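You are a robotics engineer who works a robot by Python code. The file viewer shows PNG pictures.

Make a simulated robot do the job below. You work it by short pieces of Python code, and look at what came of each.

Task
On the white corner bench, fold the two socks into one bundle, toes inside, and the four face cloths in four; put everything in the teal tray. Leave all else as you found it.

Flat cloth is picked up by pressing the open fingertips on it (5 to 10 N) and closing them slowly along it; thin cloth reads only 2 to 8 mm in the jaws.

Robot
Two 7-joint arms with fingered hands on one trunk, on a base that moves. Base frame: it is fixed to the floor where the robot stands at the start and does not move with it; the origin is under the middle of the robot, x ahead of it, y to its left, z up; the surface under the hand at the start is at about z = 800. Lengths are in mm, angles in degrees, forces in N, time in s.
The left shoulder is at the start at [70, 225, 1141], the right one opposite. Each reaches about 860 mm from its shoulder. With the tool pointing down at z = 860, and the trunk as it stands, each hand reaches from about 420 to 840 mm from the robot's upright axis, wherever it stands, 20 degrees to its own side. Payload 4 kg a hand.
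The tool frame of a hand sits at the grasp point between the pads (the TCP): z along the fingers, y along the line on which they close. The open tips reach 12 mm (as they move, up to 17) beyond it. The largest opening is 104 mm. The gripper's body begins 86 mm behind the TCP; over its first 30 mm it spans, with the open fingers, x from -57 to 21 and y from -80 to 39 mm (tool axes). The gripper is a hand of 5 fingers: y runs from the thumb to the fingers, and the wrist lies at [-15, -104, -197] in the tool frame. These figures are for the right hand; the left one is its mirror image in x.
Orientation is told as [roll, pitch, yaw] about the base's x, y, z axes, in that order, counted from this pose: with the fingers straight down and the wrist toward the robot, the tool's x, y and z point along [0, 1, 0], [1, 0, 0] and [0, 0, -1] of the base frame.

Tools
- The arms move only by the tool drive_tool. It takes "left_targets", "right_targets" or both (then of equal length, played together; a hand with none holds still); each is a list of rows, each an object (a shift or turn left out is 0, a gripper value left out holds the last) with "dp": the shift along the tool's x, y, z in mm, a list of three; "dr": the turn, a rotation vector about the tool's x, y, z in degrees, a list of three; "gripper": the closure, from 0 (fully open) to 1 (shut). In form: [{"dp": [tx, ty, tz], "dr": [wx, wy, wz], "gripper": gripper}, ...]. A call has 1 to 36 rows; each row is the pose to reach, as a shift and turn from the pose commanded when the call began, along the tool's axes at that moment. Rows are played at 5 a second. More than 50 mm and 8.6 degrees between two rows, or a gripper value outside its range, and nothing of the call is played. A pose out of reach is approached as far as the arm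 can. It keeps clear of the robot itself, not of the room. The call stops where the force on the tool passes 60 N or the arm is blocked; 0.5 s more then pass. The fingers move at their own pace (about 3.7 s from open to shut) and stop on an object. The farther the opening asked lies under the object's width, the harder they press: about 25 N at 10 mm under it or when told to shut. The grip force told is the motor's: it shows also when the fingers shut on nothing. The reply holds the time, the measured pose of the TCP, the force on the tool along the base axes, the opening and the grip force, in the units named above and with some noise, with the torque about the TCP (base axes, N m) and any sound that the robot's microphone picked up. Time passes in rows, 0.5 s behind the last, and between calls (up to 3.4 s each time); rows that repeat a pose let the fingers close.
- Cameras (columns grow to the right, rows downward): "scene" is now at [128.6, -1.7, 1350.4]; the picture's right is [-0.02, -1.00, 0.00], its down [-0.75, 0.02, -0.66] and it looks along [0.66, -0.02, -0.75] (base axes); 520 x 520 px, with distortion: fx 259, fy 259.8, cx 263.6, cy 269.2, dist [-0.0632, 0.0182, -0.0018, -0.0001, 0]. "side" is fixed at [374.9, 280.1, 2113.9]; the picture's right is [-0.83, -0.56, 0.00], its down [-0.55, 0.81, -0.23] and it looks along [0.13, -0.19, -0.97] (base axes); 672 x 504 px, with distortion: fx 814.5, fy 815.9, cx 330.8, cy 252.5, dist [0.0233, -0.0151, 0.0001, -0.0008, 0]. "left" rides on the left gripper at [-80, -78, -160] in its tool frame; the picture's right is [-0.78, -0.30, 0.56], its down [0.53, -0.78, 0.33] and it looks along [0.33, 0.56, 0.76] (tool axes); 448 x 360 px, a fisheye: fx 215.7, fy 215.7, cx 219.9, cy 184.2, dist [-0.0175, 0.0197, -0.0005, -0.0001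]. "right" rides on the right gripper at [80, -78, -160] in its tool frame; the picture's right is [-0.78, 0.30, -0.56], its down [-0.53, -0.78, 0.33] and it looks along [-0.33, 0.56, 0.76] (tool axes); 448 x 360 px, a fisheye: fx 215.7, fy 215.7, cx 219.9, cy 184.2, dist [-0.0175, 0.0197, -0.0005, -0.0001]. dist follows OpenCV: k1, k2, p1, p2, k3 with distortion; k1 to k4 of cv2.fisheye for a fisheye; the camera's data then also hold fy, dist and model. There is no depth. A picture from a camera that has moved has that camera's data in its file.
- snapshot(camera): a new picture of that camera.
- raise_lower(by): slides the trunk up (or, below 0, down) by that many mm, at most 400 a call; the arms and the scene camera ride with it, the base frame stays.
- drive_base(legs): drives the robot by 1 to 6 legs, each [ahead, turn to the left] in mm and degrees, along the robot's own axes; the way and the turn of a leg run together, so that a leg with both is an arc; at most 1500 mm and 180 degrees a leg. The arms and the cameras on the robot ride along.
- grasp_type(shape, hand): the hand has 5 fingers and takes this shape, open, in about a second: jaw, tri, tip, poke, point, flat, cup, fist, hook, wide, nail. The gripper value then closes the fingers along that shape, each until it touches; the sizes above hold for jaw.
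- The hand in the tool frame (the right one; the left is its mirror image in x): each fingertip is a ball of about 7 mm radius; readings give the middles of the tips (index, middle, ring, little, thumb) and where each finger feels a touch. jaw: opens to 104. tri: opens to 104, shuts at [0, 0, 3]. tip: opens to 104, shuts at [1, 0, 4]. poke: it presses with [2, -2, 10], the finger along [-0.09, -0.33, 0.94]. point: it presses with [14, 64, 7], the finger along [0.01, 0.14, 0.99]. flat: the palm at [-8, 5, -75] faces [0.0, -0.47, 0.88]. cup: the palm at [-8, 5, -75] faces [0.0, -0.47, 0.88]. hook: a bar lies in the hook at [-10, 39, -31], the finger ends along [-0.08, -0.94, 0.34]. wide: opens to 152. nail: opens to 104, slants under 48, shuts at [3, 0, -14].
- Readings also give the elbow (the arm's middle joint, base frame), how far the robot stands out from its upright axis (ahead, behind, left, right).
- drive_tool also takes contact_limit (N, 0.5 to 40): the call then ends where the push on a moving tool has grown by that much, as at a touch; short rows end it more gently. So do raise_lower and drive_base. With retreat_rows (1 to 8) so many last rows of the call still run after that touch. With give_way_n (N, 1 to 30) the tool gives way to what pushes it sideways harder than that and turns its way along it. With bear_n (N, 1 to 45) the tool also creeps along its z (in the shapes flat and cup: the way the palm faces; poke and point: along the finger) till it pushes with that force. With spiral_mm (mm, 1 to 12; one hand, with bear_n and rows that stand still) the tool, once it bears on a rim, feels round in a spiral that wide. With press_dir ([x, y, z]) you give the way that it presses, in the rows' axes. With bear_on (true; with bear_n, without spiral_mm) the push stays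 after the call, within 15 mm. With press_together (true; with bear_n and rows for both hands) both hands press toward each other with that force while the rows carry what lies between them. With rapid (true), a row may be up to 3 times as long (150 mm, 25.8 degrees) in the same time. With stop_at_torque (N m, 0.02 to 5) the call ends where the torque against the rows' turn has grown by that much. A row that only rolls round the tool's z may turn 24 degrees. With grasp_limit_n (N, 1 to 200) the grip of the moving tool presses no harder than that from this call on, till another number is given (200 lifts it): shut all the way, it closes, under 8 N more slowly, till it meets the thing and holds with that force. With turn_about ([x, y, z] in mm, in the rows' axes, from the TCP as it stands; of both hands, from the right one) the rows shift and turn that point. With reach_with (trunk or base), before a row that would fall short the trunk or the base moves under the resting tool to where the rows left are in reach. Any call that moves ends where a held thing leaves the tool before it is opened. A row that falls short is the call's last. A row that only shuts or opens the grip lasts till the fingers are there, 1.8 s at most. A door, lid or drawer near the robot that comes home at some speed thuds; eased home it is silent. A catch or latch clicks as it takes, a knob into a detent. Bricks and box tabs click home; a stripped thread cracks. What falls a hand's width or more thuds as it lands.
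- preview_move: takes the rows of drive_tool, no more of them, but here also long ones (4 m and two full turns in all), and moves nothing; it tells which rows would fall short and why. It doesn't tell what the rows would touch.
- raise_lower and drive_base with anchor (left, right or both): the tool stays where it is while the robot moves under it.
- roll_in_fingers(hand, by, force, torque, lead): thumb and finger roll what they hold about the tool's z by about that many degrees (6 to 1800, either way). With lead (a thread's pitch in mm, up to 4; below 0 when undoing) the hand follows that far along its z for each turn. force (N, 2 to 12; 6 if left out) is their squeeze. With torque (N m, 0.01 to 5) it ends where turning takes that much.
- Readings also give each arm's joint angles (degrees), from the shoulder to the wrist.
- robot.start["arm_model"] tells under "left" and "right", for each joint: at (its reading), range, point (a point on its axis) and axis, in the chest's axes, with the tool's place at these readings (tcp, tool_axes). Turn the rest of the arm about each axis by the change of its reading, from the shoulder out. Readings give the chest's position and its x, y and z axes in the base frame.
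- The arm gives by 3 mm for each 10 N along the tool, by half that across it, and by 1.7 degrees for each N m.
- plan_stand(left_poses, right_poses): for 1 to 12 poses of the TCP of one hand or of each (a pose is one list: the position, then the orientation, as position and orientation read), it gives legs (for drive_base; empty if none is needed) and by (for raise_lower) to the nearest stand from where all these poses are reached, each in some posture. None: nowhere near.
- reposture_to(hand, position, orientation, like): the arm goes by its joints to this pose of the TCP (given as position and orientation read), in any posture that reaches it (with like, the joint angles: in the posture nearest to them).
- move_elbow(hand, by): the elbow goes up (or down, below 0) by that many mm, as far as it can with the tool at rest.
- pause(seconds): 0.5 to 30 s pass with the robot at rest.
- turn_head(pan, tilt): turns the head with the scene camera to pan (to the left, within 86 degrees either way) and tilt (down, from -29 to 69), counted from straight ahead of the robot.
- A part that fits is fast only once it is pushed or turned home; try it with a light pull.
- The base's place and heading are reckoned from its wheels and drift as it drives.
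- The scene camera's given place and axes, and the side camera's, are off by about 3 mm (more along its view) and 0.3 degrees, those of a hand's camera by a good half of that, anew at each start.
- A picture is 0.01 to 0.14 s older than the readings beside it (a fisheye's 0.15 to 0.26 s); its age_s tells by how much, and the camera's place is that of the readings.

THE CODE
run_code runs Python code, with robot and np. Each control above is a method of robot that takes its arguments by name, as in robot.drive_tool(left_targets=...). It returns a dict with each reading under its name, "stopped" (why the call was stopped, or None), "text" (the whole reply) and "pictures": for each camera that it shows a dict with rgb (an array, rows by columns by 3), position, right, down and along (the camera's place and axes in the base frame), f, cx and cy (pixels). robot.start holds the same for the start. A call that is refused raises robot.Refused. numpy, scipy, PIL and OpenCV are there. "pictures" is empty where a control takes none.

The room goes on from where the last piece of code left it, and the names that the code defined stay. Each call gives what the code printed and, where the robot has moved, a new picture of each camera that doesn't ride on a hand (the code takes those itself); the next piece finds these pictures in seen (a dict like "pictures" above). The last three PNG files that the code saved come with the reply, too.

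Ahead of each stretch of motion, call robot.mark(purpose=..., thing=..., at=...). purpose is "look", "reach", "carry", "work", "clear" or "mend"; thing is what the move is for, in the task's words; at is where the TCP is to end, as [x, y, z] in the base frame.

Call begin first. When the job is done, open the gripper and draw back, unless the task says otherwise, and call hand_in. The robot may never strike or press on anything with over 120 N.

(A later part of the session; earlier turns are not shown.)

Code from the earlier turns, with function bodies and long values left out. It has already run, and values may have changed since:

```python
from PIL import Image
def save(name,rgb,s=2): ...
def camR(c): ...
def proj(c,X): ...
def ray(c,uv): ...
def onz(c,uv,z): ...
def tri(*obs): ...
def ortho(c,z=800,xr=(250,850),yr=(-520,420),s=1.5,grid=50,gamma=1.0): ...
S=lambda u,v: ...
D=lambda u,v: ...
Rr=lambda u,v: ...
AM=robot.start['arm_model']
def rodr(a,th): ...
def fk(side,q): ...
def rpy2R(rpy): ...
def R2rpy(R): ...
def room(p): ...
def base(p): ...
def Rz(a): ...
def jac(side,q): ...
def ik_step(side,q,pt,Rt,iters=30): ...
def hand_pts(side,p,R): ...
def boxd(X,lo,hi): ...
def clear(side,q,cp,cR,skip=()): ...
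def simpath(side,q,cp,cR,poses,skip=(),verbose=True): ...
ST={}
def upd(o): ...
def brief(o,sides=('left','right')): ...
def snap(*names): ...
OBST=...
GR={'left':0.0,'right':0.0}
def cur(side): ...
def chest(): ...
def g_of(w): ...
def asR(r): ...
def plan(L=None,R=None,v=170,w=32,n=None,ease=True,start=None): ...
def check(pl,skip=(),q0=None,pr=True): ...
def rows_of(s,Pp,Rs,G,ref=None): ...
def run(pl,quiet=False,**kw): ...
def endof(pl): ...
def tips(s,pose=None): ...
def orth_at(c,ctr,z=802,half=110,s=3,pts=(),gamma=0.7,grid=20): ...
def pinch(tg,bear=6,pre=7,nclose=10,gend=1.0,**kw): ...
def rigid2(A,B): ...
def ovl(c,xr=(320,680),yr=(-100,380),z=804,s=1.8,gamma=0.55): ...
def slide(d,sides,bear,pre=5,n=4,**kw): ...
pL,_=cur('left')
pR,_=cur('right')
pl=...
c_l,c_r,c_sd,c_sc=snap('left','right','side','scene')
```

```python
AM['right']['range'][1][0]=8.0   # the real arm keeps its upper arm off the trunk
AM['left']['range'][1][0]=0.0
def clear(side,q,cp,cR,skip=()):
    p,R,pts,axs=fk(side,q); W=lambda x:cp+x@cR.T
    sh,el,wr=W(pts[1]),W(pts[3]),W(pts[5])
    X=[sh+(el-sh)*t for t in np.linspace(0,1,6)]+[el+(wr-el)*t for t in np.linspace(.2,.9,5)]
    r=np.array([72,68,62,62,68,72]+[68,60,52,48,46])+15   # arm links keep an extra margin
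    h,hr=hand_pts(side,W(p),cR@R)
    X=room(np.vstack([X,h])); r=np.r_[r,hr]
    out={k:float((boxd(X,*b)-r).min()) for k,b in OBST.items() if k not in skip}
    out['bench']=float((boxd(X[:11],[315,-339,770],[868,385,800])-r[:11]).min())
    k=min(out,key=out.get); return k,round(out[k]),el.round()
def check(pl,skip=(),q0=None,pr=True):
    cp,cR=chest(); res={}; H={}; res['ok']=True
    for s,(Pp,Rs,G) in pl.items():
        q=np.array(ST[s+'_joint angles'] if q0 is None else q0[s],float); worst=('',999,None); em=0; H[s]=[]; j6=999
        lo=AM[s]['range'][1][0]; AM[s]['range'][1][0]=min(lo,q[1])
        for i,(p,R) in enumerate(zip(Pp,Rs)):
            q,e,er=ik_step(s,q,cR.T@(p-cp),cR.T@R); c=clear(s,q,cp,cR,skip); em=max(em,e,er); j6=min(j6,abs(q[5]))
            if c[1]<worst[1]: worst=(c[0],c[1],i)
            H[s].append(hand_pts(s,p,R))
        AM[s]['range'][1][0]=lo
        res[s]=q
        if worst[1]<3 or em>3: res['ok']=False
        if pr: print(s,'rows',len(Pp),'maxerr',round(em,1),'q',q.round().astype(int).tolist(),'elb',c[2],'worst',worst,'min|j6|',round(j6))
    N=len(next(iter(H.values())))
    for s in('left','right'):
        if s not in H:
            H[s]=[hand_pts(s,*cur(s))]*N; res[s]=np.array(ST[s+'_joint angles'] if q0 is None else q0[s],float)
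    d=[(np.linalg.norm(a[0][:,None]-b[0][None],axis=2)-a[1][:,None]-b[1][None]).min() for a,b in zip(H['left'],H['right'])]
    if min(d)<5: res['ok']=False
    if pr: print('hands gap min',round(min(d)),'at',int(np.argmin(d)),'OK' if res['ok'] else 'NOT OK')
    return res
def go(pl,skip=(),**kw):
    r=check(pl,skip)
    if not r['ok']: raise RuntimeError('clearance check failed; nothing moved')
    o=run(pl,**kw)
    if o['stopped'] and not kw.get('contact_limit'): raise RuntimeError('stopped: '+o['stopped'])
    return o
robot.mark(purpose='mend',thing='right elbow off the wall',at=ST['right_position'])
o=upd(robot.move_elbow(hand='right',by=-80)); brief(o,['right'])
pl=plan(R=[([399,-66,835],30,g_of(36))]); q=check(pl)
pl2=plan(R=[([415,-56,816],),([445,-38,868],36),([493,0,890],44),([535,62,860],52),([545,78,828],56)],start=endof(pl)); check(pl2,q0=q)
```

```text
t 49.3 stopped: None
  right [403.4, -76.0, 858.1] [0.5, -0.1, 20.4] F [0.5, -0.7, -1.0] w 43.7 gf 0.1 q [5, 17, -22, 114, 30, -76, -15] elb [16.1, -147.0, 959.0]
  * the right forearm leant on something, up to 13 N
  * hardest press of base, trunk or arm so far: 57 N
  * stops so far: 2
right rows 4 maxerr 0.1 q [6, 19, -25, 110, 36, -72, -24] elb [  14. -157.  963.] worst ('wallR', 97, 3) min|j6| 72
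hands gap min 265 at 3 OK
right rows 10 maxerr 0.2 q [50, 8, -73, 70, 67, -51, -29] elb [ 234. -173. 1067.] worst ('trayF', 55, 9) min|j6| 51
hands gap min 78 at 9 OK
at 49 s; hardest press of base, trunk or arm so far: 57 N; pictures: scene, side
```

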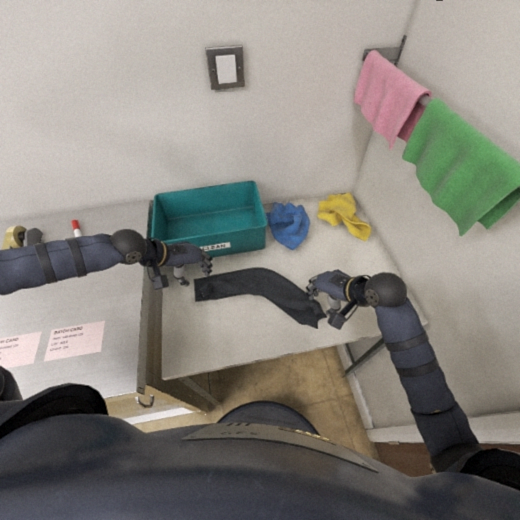

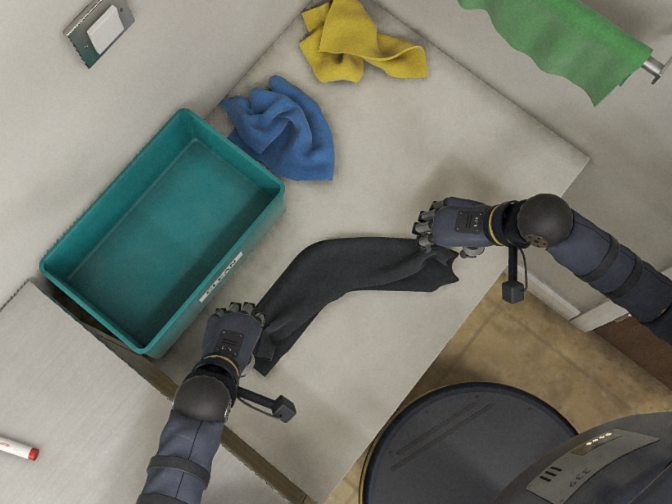

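```python
def pinch(tg,bear=6,pre=6,nclose=8,gend=1.0,shift=None,**kw):
    """tg: side -> pos (or None) reached in the first 3 rows; then bear and close; shift: side -> mm along tool y while closing"""
    pl={}
    for s,pt in tg.items():
        p,R=cur(s); pt=p if pt is None else np.array(pt,float); N=pre+nclose+2
        f=np.r_[np.zeros(pre),np.linspace(0,1,nclose+1)[1:],1,1]
        fs=np.r_[0,f[:-1]]
        sh=(shift or {}).get(s,0)
        Pp=np.array([p+(pt-p)*min(1,(i+1)/3)+R[:,1]*sh*fs[i] for i in range(N)])
        pl[s]=(Pp,[R]*N,GR[s]+(gend-GR[s])*f)
    return run(pl,bear_n=bear,**kw)
def views(yr=(-180,300),xr=(320,680),z=804,gamma=0.55,s=1.8):
    global c_l,c_r,c_sd,c_sc
    c_l,c_r,c_sd,c_sc=snap('left','right','side','scene')
    hh=np.hstack([c_l['rgb'],c_r['rgb']]); hh=(255*(hh/255.)**min(1,gamma+0.15)).astype(np.uint8)
    save('hands.png',hh,2)
    Image.fromarray(np.hstack([ovl(c,xr=xr,yr=yr,z=z,gamma=gamma,s=s) for c in (c_sd,c_sc)])).save('o1.png')
robot.mark(purpose='reach',thing='sock toes',at=[401,-62,816])
go(plan(R=[([401,-63,834],30,g_of(38))],L=[([570,224,860],-92,g_of(38))]))
o=pinch({'right':[401,-62,828]},bear=7,shift={'right':12})
print(o['right_fingertips'])
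views()
```

```text
left rows 6 maxerr 0.0 q [57, 63, -85, 98, 100, -38, -49] elb [ 439.  570. 1182.] worst ('trayF', 43, 0) min|j6| 31
right rows 6 maxerr 0.1 q [6, 19, -25, 110, 35, -72, -24] elb [  16. -155.  962.] worst ('wallR', 99, 4) min|j6| 72
hands gap min 254 at 5 OK
t 50.9 stopped: None
  left [570.0, 223.5, 860.4] [-0.1, 0.1, -92.3] F [-0.7, 1.4, 0.1] w 39.2 gf 0.0 q [55, 63, -84, 98, 100, -39, -49] elb [437.0, 569.0, 1179.0]
  right [400.8, -63.2, 834.7] [0.1, -0.4, 29.9] F [0.2, -0.5, 0.1] w 39.2 gf 0.0 q [6, 19, -25, 110, 36, -72, -24] elb [15.0, -157.0, 962.0]
  * left joints allow a turn about the tool's z of: [150.0, -10.0]
  * right joints allow a turn about the tool's z of: [60.0, -190.0]
  * hardest press of base, trunk or arm so far: 57 N
  * stops so far: 2
t 54.8 stopped: None
  right [411.4, -56.1, 814.5] [-0.1, -0.6, 29.9] F [-3.0, -1.0, 7.5] w 8.5 gf 25.4 q [6, 18, -27, 106, 34, -68, -25] elb [22.0, -149.0, 960.0]
  * right joints allow a turn about the tool's z of: [60.0, -190.0]
  * hardest press of base, trunk or arm so far: 57 N
  * stops so far: 2
[[5.8, 12.1, 4.2], [-10.4, 10.6, 2.7], [-27.8, 7.7, 1.6], [-43.0, 7.6, -12.3], [1.9, -1.8, -1.0]]
at 55 s; hardest press of base, trunk or arm so far: 57 N; pictures: scene, side, hands.png, o1.png
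```

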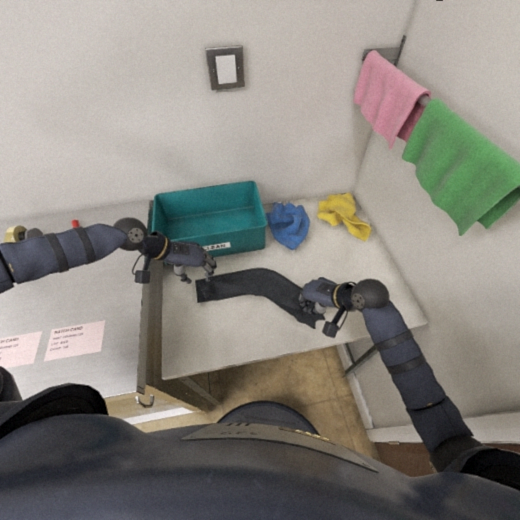

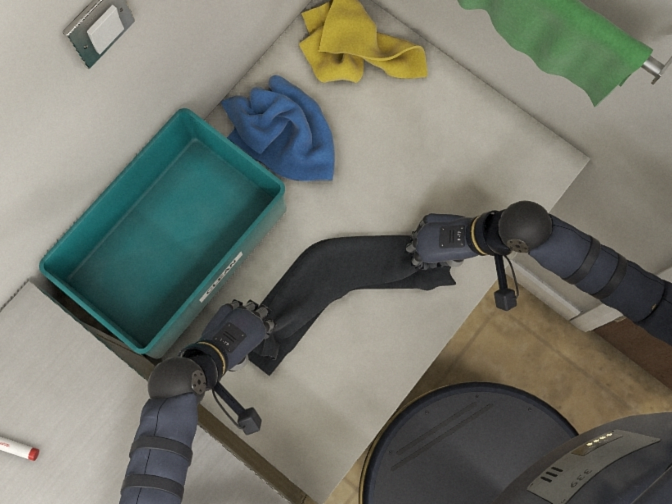

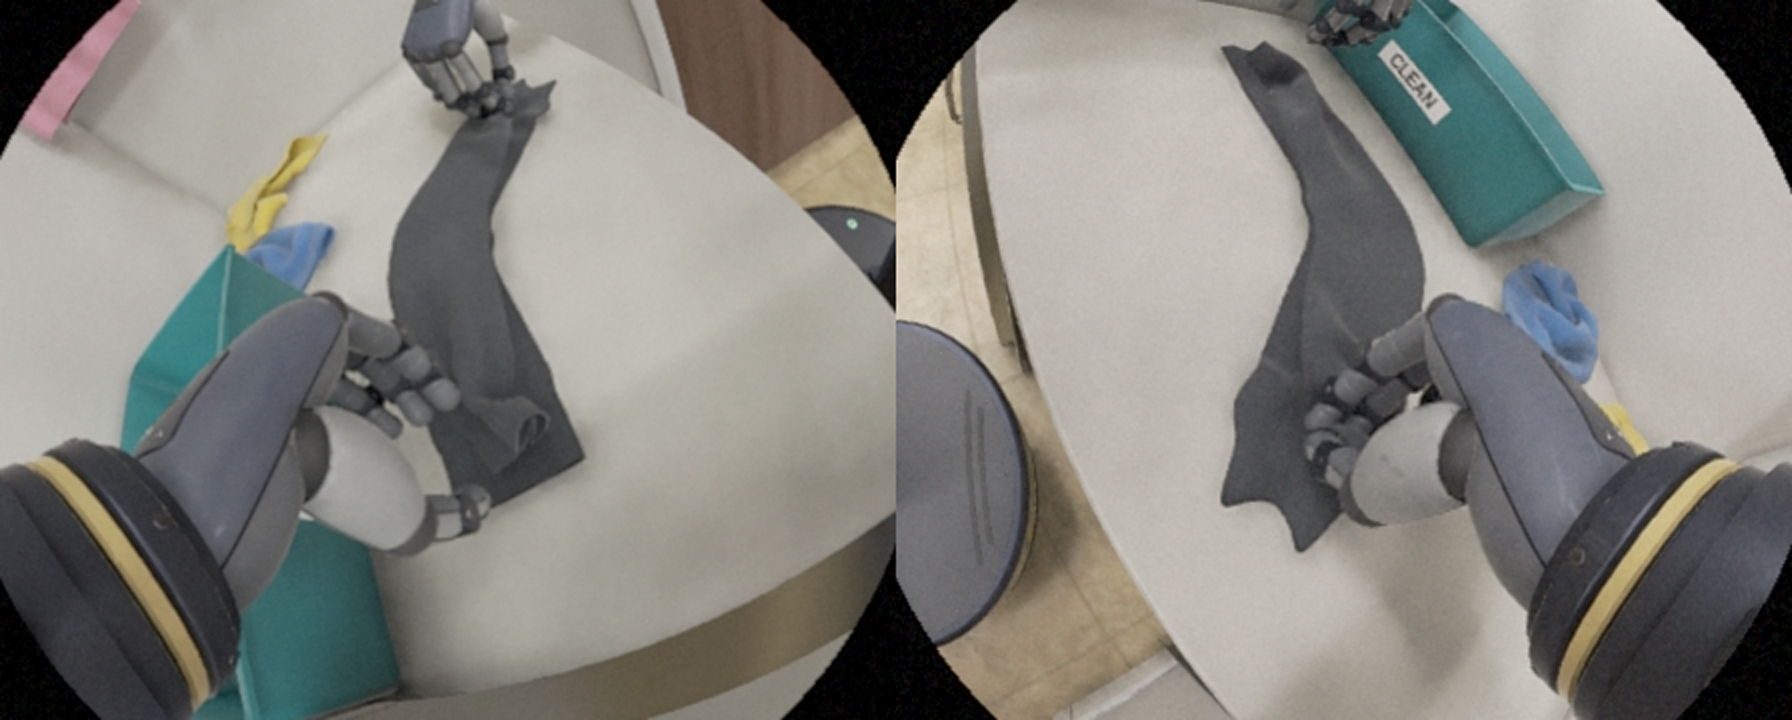

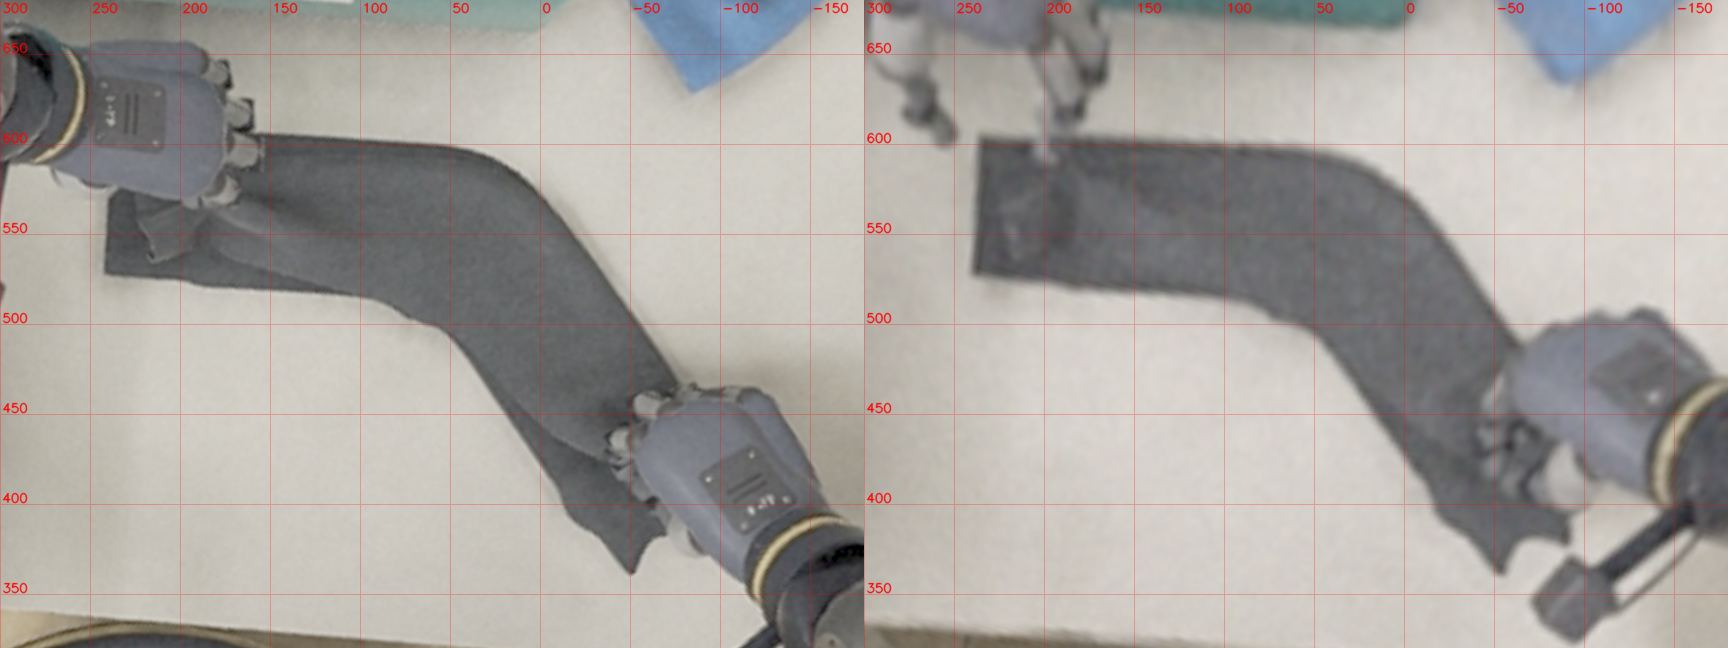

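```python
robot.mark(purpose='work',thing='sock toes',at=[540,70,830])
go(plan(R=[([414,-54,835],),([432,-42,868],34)],v=70))
views()
```

```text
right rows 6 maxerr 0.1 q [14, 16, -28, 108, 36, -78, -23] elb [  62. -155.  966.] worst ('wallR', 102, 2) min|j6| 69
hands gap min 219 at 5 OK
t 56.5 stopped: None
  right [432.5, -41.6, 864.3] [0.4, 0.7, 34.0] F [-1.9, -0.3, -0.9] w 5.9 gf 25.3 q [14, 16, -29, 108, 36, -78, -23] elb [64.0, -156.0, 967.0]
  * right joints allow a turn about the tool's z of: [70.0, -180.0]
  * hardest press of base, trunk or arm so far: 57 N
  * stops so far: 2
at 56 s; hardest press of base, trunk or arm so far: 57 N; pictures: scene, side, hands.png, o1.png
```

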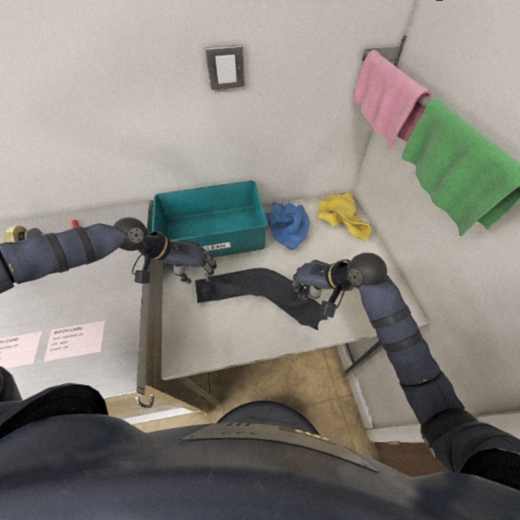

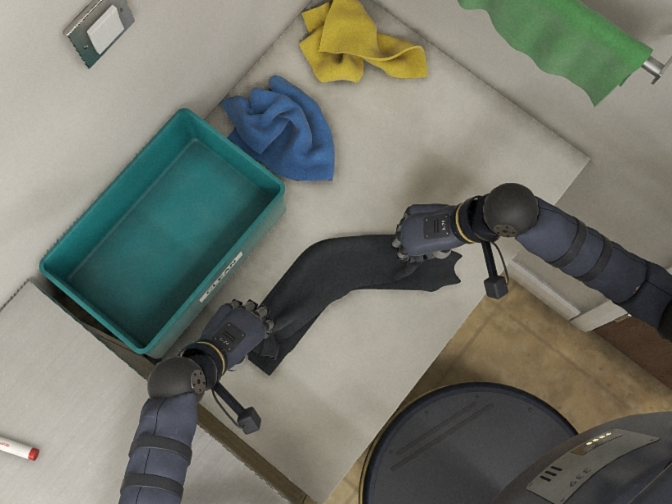

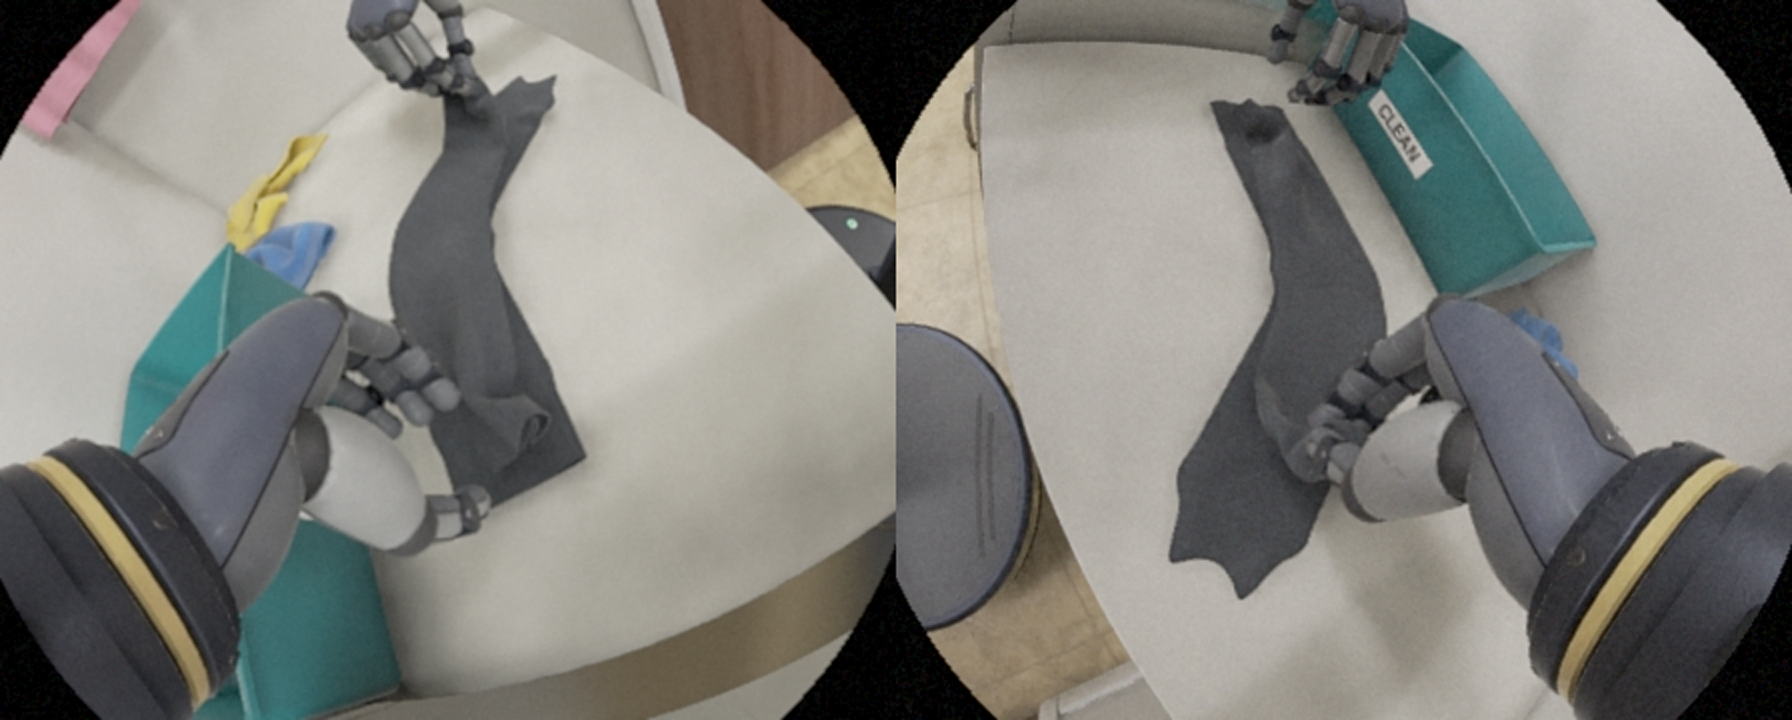

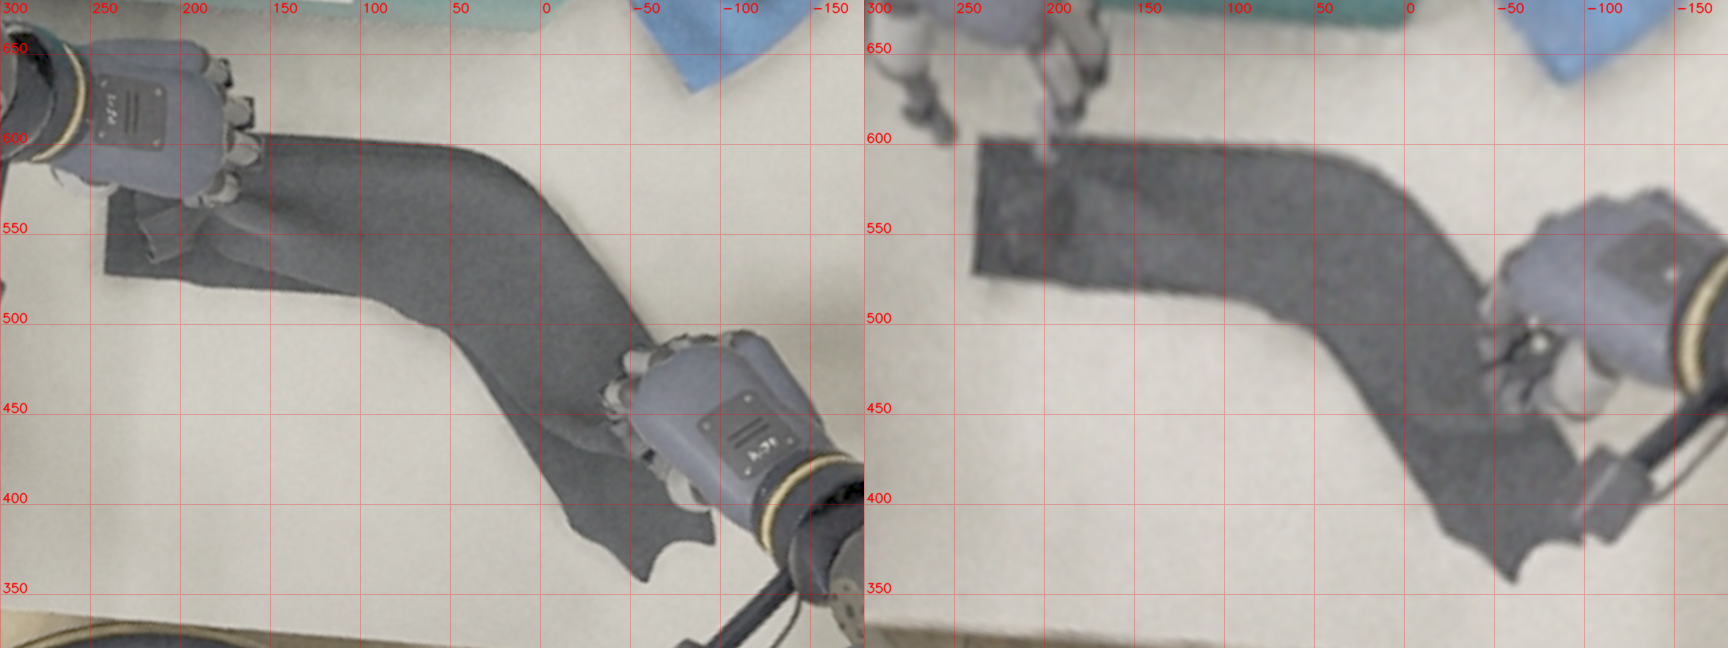

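```python
d=np.array([np.cos(np.radians(56)),np.sin(np.radians(56)),0]); E=np.array([530,56,824.])
go(plan(R=[([480,-10,888],44),([520,40,858],52),(E,56)],v=90))
robot.mark(purpose='clear',thing='sock toes',at=[400,-60,834])
go(plan(R=[(E+d*6,None,g_of(22)),(E+d*40+[0,0,3],None,g_of(36)),(E+d*35+[0,0,45],50),([460,-15,875],38),([400,-58,836],31)],v=120))
views()
```

```text
right rows 12 maxerr 0.1 q [40, 8, -57, 74, 57, -61, -36] elb [ 198. -160. 1027.] worst ('trayF', 68, 11) min|j6| 61
hands gap min 92 at 11 OK
t 59.3 stopped: None
  right [530.0, 56.3, 824.5] [0.0, -0.2, 56.0] F [-0.2, -2.0, 0.8] w 4.1 gf 25.0 q [35, 4, -48, 74, 51, -66, -40] elb [189.0, -136.0, 1010.0]
  * right joints allow a turn about the tool's z of: [60.0, -60.0]
  * hardest press of base, trunk or arm so far: 57 N
  * stops so far: 2
right rows 18 maxerr 0.1 q [29, 41, -60, 110, 43, -53, 3] elb [  52. -284. 1048.] worst ('wallR', -26, 17) min|j6| 53
hands gap min 52 at 6 NOT OK
Traceback (most recent call last):
  File "code22", line 5, in <module>
    go(plan(R=[(E+d*6,None,g_of(22)),(E+d*40+[0,0,3],None,g_of(36)),(E+d*35+[0,0,45],50),([460,-15,875],38),([400,-58,836],31)],v=120))
    ~~^^^^^^^^^^^^^^^^^^^^^^^^^^^^^^^^^^^^^^^^^^^^^^^^^^^^^^^^^^^^^^^^^^^^^^^^^^^^^^^^^^^^^^^^^^^^^^^^^^^^^^^^^^^^^^^^^^^^^^^^^^^^^^^^^
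  File "code19", line 37, in go
    if not r['ok']: raise RuntimeError('clearance check failed; nothing moved')
                    ^^^^^^^^^^^^^^^^^^^^^^^^^^^^^^^^^^^^^^^^^^^^^^^^^^^^^^^^^^^
RuntimeError: clearance check failed; nothing moved
at 59 s; hardest press of base, trunk or arm so far: 57 N; pictures: scene, side
```

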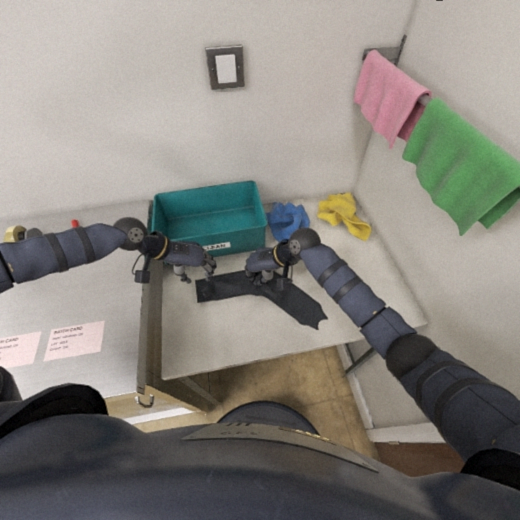

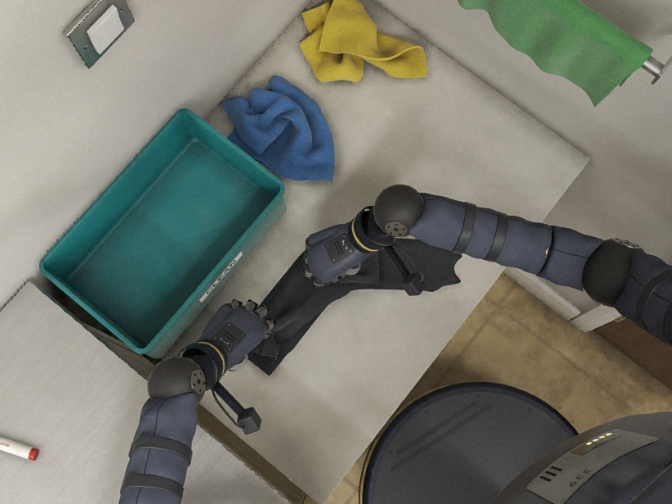

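```python
LOG=[]
_run=run
def run(pl,quiet=False,**kw):
    q0={s:np.array(ST[s+'_joint angles']) for s in pl}; ch=chest()
    o=_run(pl,quiet,**kw)
    if not o['stopped'] and 'bear_n' not in kw: LOG.append((pl,q0,ch,{s:np.array(ST[s+'_joint angles']) for s in pl}))
    return o
go(plan(R=[(E+d*6,None,g_of(22)),(E+d*40+[0,0,3],None,g_of(36)),(E+d*32+[0,0,50],50)],v=110))
views()
for lo in (-23,0,4,8):
    AM['right']['range'][1][0]=lo
    print(lo); check(plan(R=[([460,-15,875],38),([400,-58,836],31)],v=120))
    check(plan(R=[([480,-10,888],44),([520,40,858],52),(E,56)],v=90,start={'right':(np.array([432.5,-41.6,864.3]),asR(34))}),q0={'right':[14,16,-29,108,36,-78,-23],'left':ST['left_joint angles']})
AM['right']['range'][1][0]=4
```

```text
right rows 9 maxerr 0.1 q [49, 8, -66, 78, 57, -59, -18] elb [ 230. -173. 1062.] worst ('trayF', 49, 5) min|j6| 54
hands gap min 52 at 6 OK
t 61.9 stopped: None
  right [547.9, 82.8, 874.3] [-0.5, 0.2, 49.9] F [-0.1, -0.2, -2.2] w 36.3 gf 0.1 q [38, 1, -48, 78, 44, -70, -27] elb [208.0, -122.0, 1020.0]
  * right joints allow a turn about the tool's z of: [50.0, -70.0]
  * hardest press of base, trunk or arm so far: 57 N
  * stops so far: 2
-23
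right rows 11 maxerr 0.1 q [13, 29, -37, 110, 39, -65, -14] elb [  24. -212.  988.] worst ('wallR', 42, 10) min|j6| 65
hands gap min 69 at 0 OK
right rows 12 maxerr 0.1 q [31, 0, -39, 74, 44, -71, -45] elb [ 182. -106.  997.] worst ('trayF', 68, 11) min|j6| 71
hands gap min 92 at 11 OK
0
right rows 11 maxerr 0.1 q [13, 29, -37, 110, 39, -65, -14] elb [  24. -212.  988.] worst ('wallR', 42, 10) min|j6| 65
hands gap min 69 at 0 OK
right rows 12 maxerr 0.1 q [31, 0, -39, 74, 45, -71, -45] elb [ 182. -107.  997.] worst ('trayF', 68, 11) min|j6| 71
hands gap min 92 at 11 OK
4
right rows 11 maxerr 0.1 q [13, 29, -37, 110, 39, -65, -14] elb [  24. -212.  988.] worst ('wallR', 42, 10) min|j6| 65
hands gap min 69 at 0 OK
right rows 12 maxerr 0.2 q [35, 4, -47, 74, 50, -66, -41] elb [ 188. -133. 1008.] worst ('trayF', 68, 11) min|j6| 66
hands gap min 92 at 11 OK
8
right rows 11 maxerr 0.1 q [13, 29, -37, 110, 39, -65, -14] elb [  24. -212.  988.] worst ('wallR', 42, 10) min|j6| 65
hands gap min 69 at 0 OK
right rows 12 maxerr 0.1 q [40, 8, -57, 74, 57, -61, -36] elb [ 198. -160. 1027.] worst ('trayF', 68, 11) min|j6| 61
hands gap min 92 at 11 OK
at 62 s; hardest press of base, trunk or arm so far: 57 N; pictures: scene, side, hands.png, o1.png
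```

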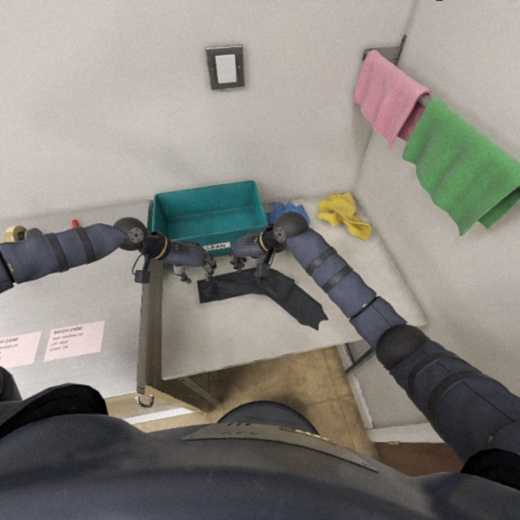

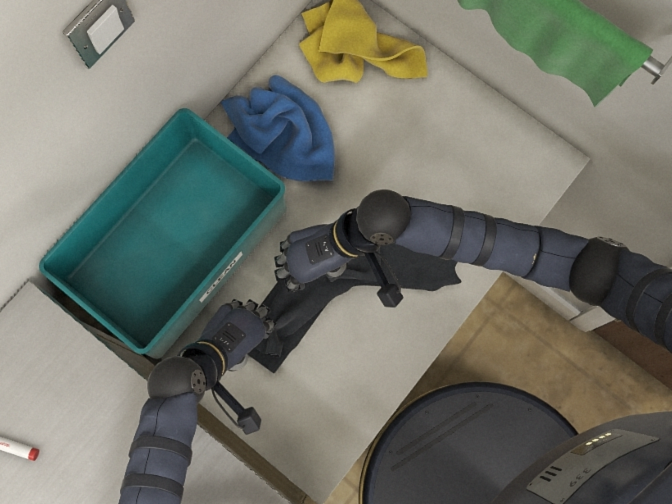

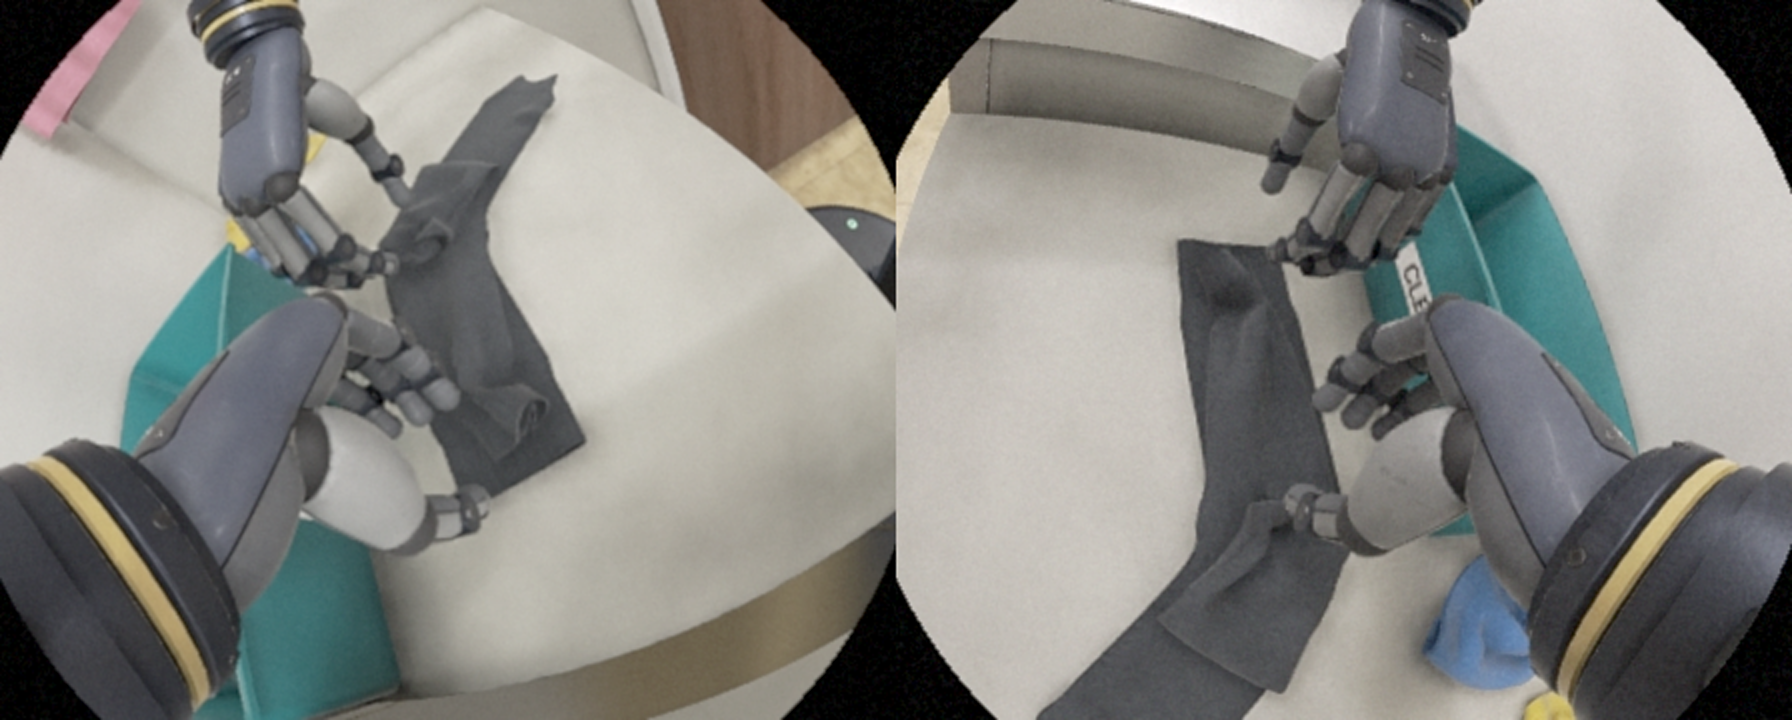

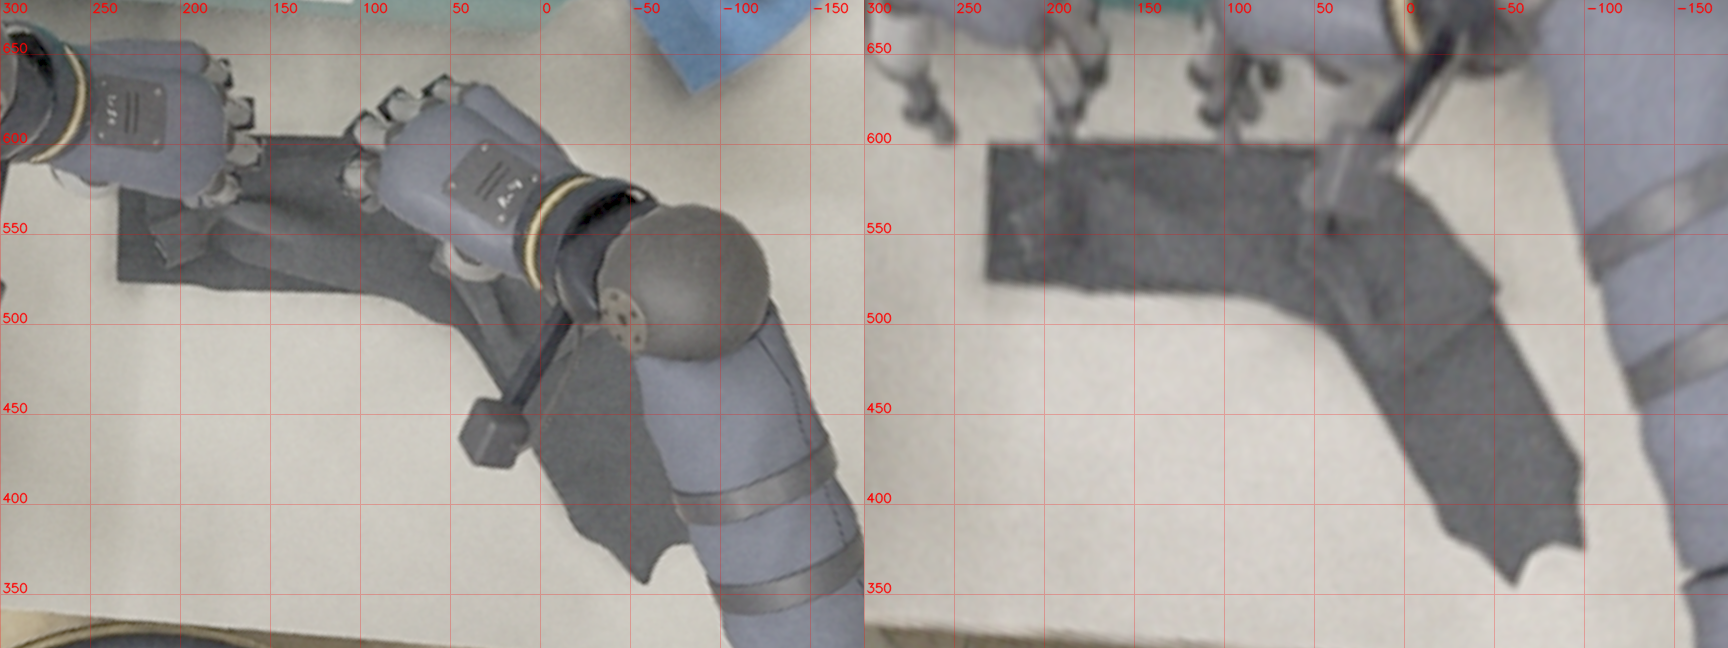

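```python
_ik=ik_step
def ik_step(side,q,pt,Rt,iters=30):
    lo=AM[side]['range'][1][0]
    AM[side]['range'][1][0]=float(min(np.interp(q[0],[20,35,40,60],[8,4,0,-10]),q[1]+1.0))
    try: return _ik(side,q,pt,Rt,iters)
    finally: AM[side]['range'][1][0]=lo
robot.mark(purpose='reach',thing='lower sock toe',at=[403,-59,813])
go(plan(R=[([460,-15,872],38,g_of(30)),([403,-59,828],31,g_of(28))],v=140))
o=pinch({'right':[403,-59,821]},bear=7,pre=5,nclose=7,shift={'right':8})
print(o['right_fingertips'])
views()
```

```text
right rows 10 maxerr 0.1 q [13, 28, -37, 109, 39, -64, -14] elb [  25. -211.  987.] worst ('wallR', 44, 9) min|j6| 64
hands gap min 70 at 0 OK
t 64.6 stopped: None
  right [403.3, -59.4, 827.6] [0.3, -0.3, 31.4] F [-0.1, 0.1, -0.9] w 27.8 gf 0.0 q [14, 30, -39, 108, 41, -62, -14] elb [26.0, -219.0, 994.0]
  * right joints allow a turn about the tool's z of: [90.0, -190.0]
  * hardest press of base, trunk or arm so far: 57 N
  * stops so far: 2
t 68.1 stopped: None
  right [410.2, -55.0, 812.0] [0.2, -0.6, 31.4] F [-1.7, -2.3, 6.8] w 7.0 gf 25.1 q [14, 28, -40, 105, 40, -60, -15] elb [31.0, -212.0, 990.0]
  * right joints allow a turn about the tool's z of: [80.0, -190.0]
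  * hardest press of base, trunk or arm so far: 57 N
  * stops so far: 2
[[6.5, 11.2, 2.6], [-10.8, 6.9, 1.5], [-28.6, 6.1, -0.4], [-43.3, 7.7, -11.8], [1.8, -3.6, 0.0]]
at 68 s; hardest press of base, trunk or arm so far: 57 N; pictures: scene, side, hands.png, o1.png
```

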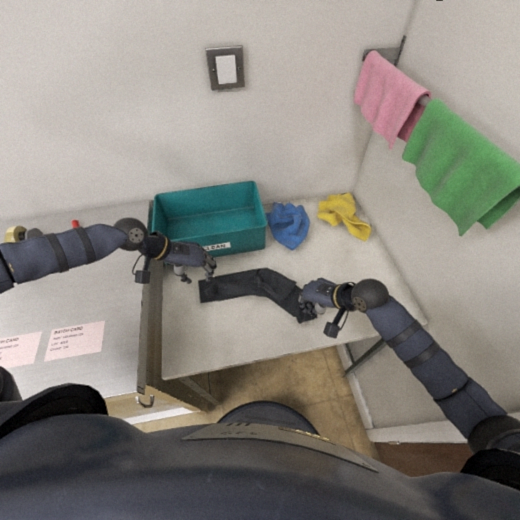

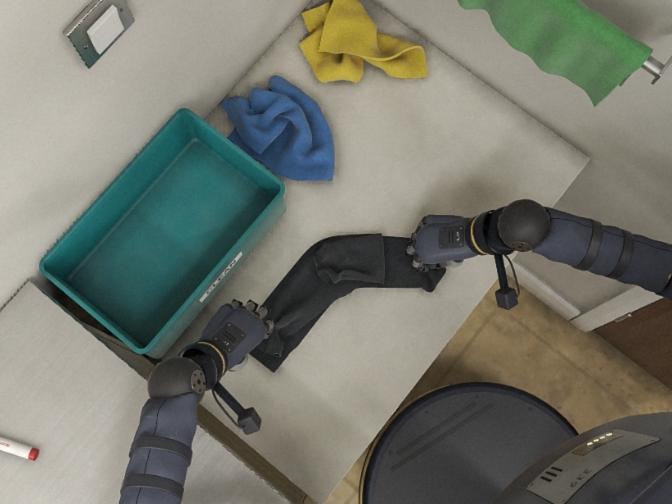

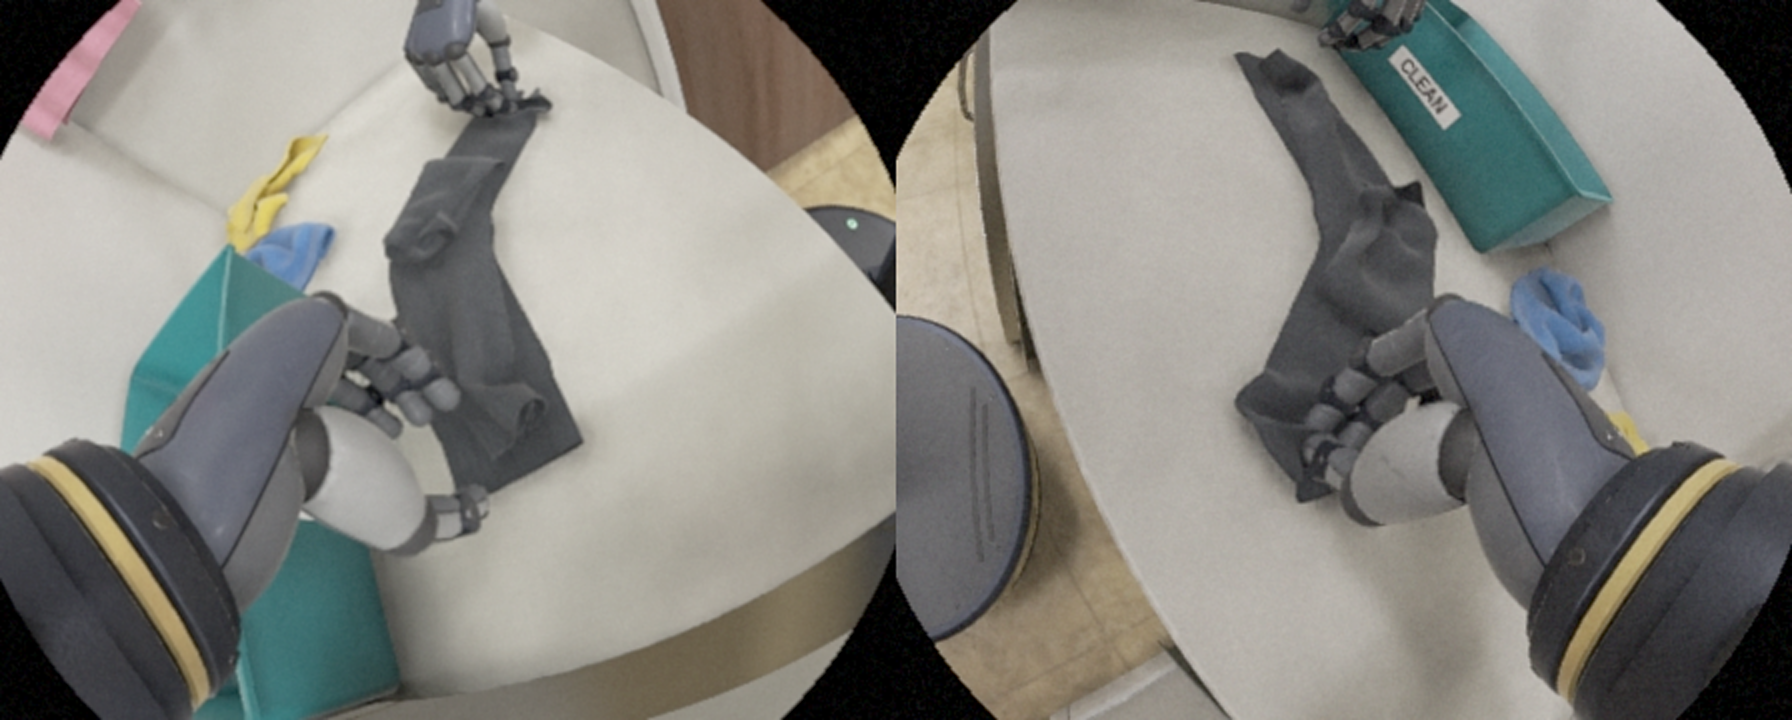

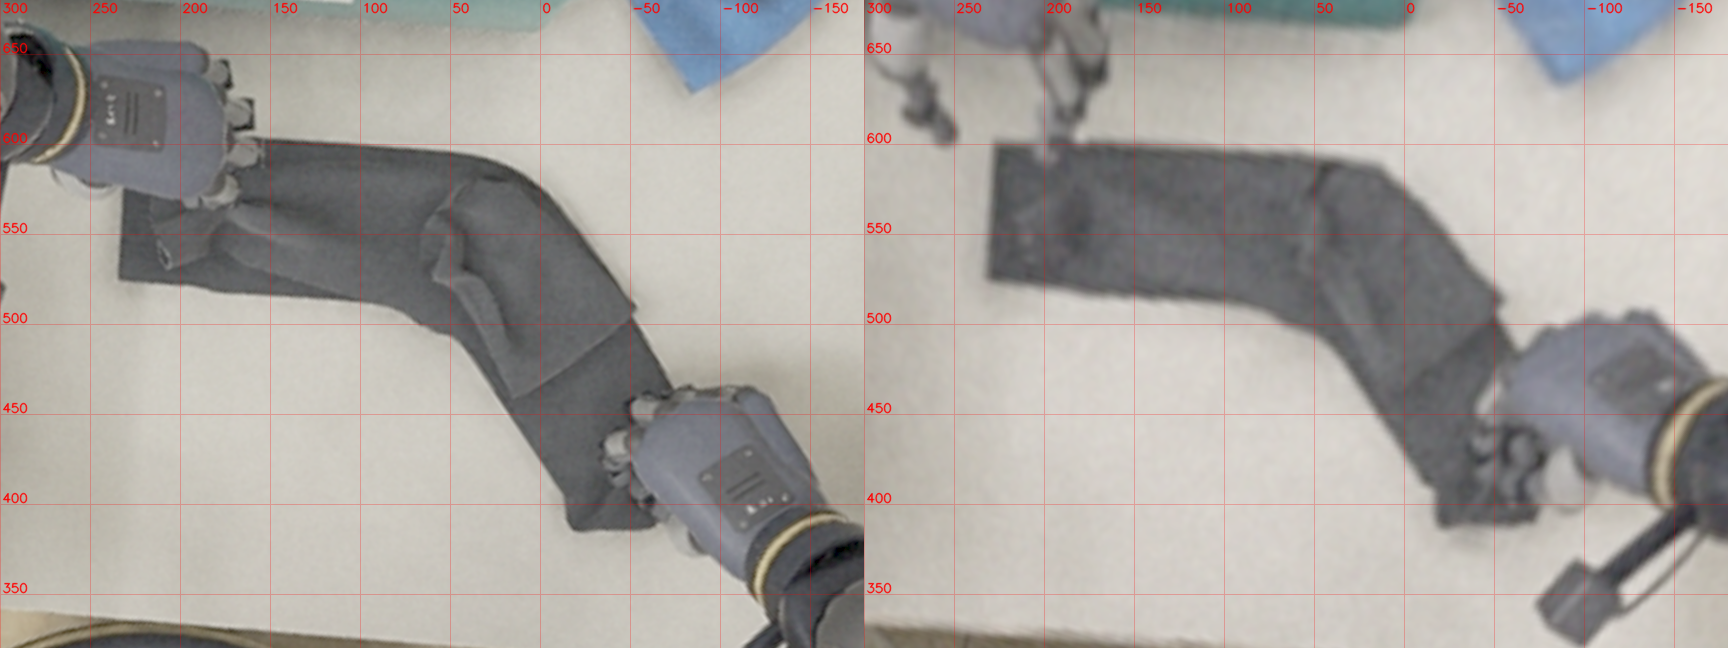

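```python
d=np.array([np.cos(np.radians(50)),np.sin(np.radians(50)),0]); E=np.array([519,28,828.])
robot.mark(purpose='work',thing='lower sock toe',at=E.tolist())
go(plan(R=[([416,-51,840],),([440,-38,870],35),([478,-16,882],42),([508,14,858],48),(E,50)],v=80))
robot.mark(purpose='clear',thing='lower sock toe',at=[480,-110,900])
go(plan(R=[(E+d*6,None,g_of(22)),(E+d*42+[0,0,1],None,g_of(30)),(E+d*38+[0,0,40],45),([490,-90,900],15)],v=120))
views()
```

```text
right rows 14 maxerr 0.2 q [34, 10, -49, 79, 50, -64, -33] elb [ 169. -160. 1009.] worst ('wallR', 41, 2) min|j6| 61
hands gap min 121 at 13 OK
t 71.8 stopped: None
  right [519.1, 28.1, 822.5] [0.2, 0.3, 49.7] F [-0.6, -1.5, 2.3] w 0.0 gf 24.5 q [34, 10, -49, 79, 50, -64, -33] elb [169.0, -159.0, 1008.0]
  * right joints allow a turn about the tool's z of: [70.0, -80.0]
  * hardest press of base, trunk or arm so far: 57 N
  * stops so far: 2
right rows 15 maxerr 0.1 q [27, 22, -37, 103, 33, -73, 2] elb [ 107. -210. 1004.] worst ('wallR', 52, 14) min|j6| 63
hands gap min 82 at 5 OK
t 75.7 stopped: None
  right [490.4, -90.6, 900.2] [-0.2, 0.2, 15.3] F [-0.8, 0.3, -0.8] w 30.3 gf 0.0 q [28, 23, -38, 103, 34, -73, 3] elb [109.0, -215.0, 1008.0]
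  * right joints allow a turn about the tool's z of: [100.0, -180.0]
  * hardest press of base, trunk or arm so far: 57 N
  * stops so far: 2
at 76 s; hardest press of base, trunk or arm so far: 57 N; pictures: scene, side, hands.png, o1.png
```

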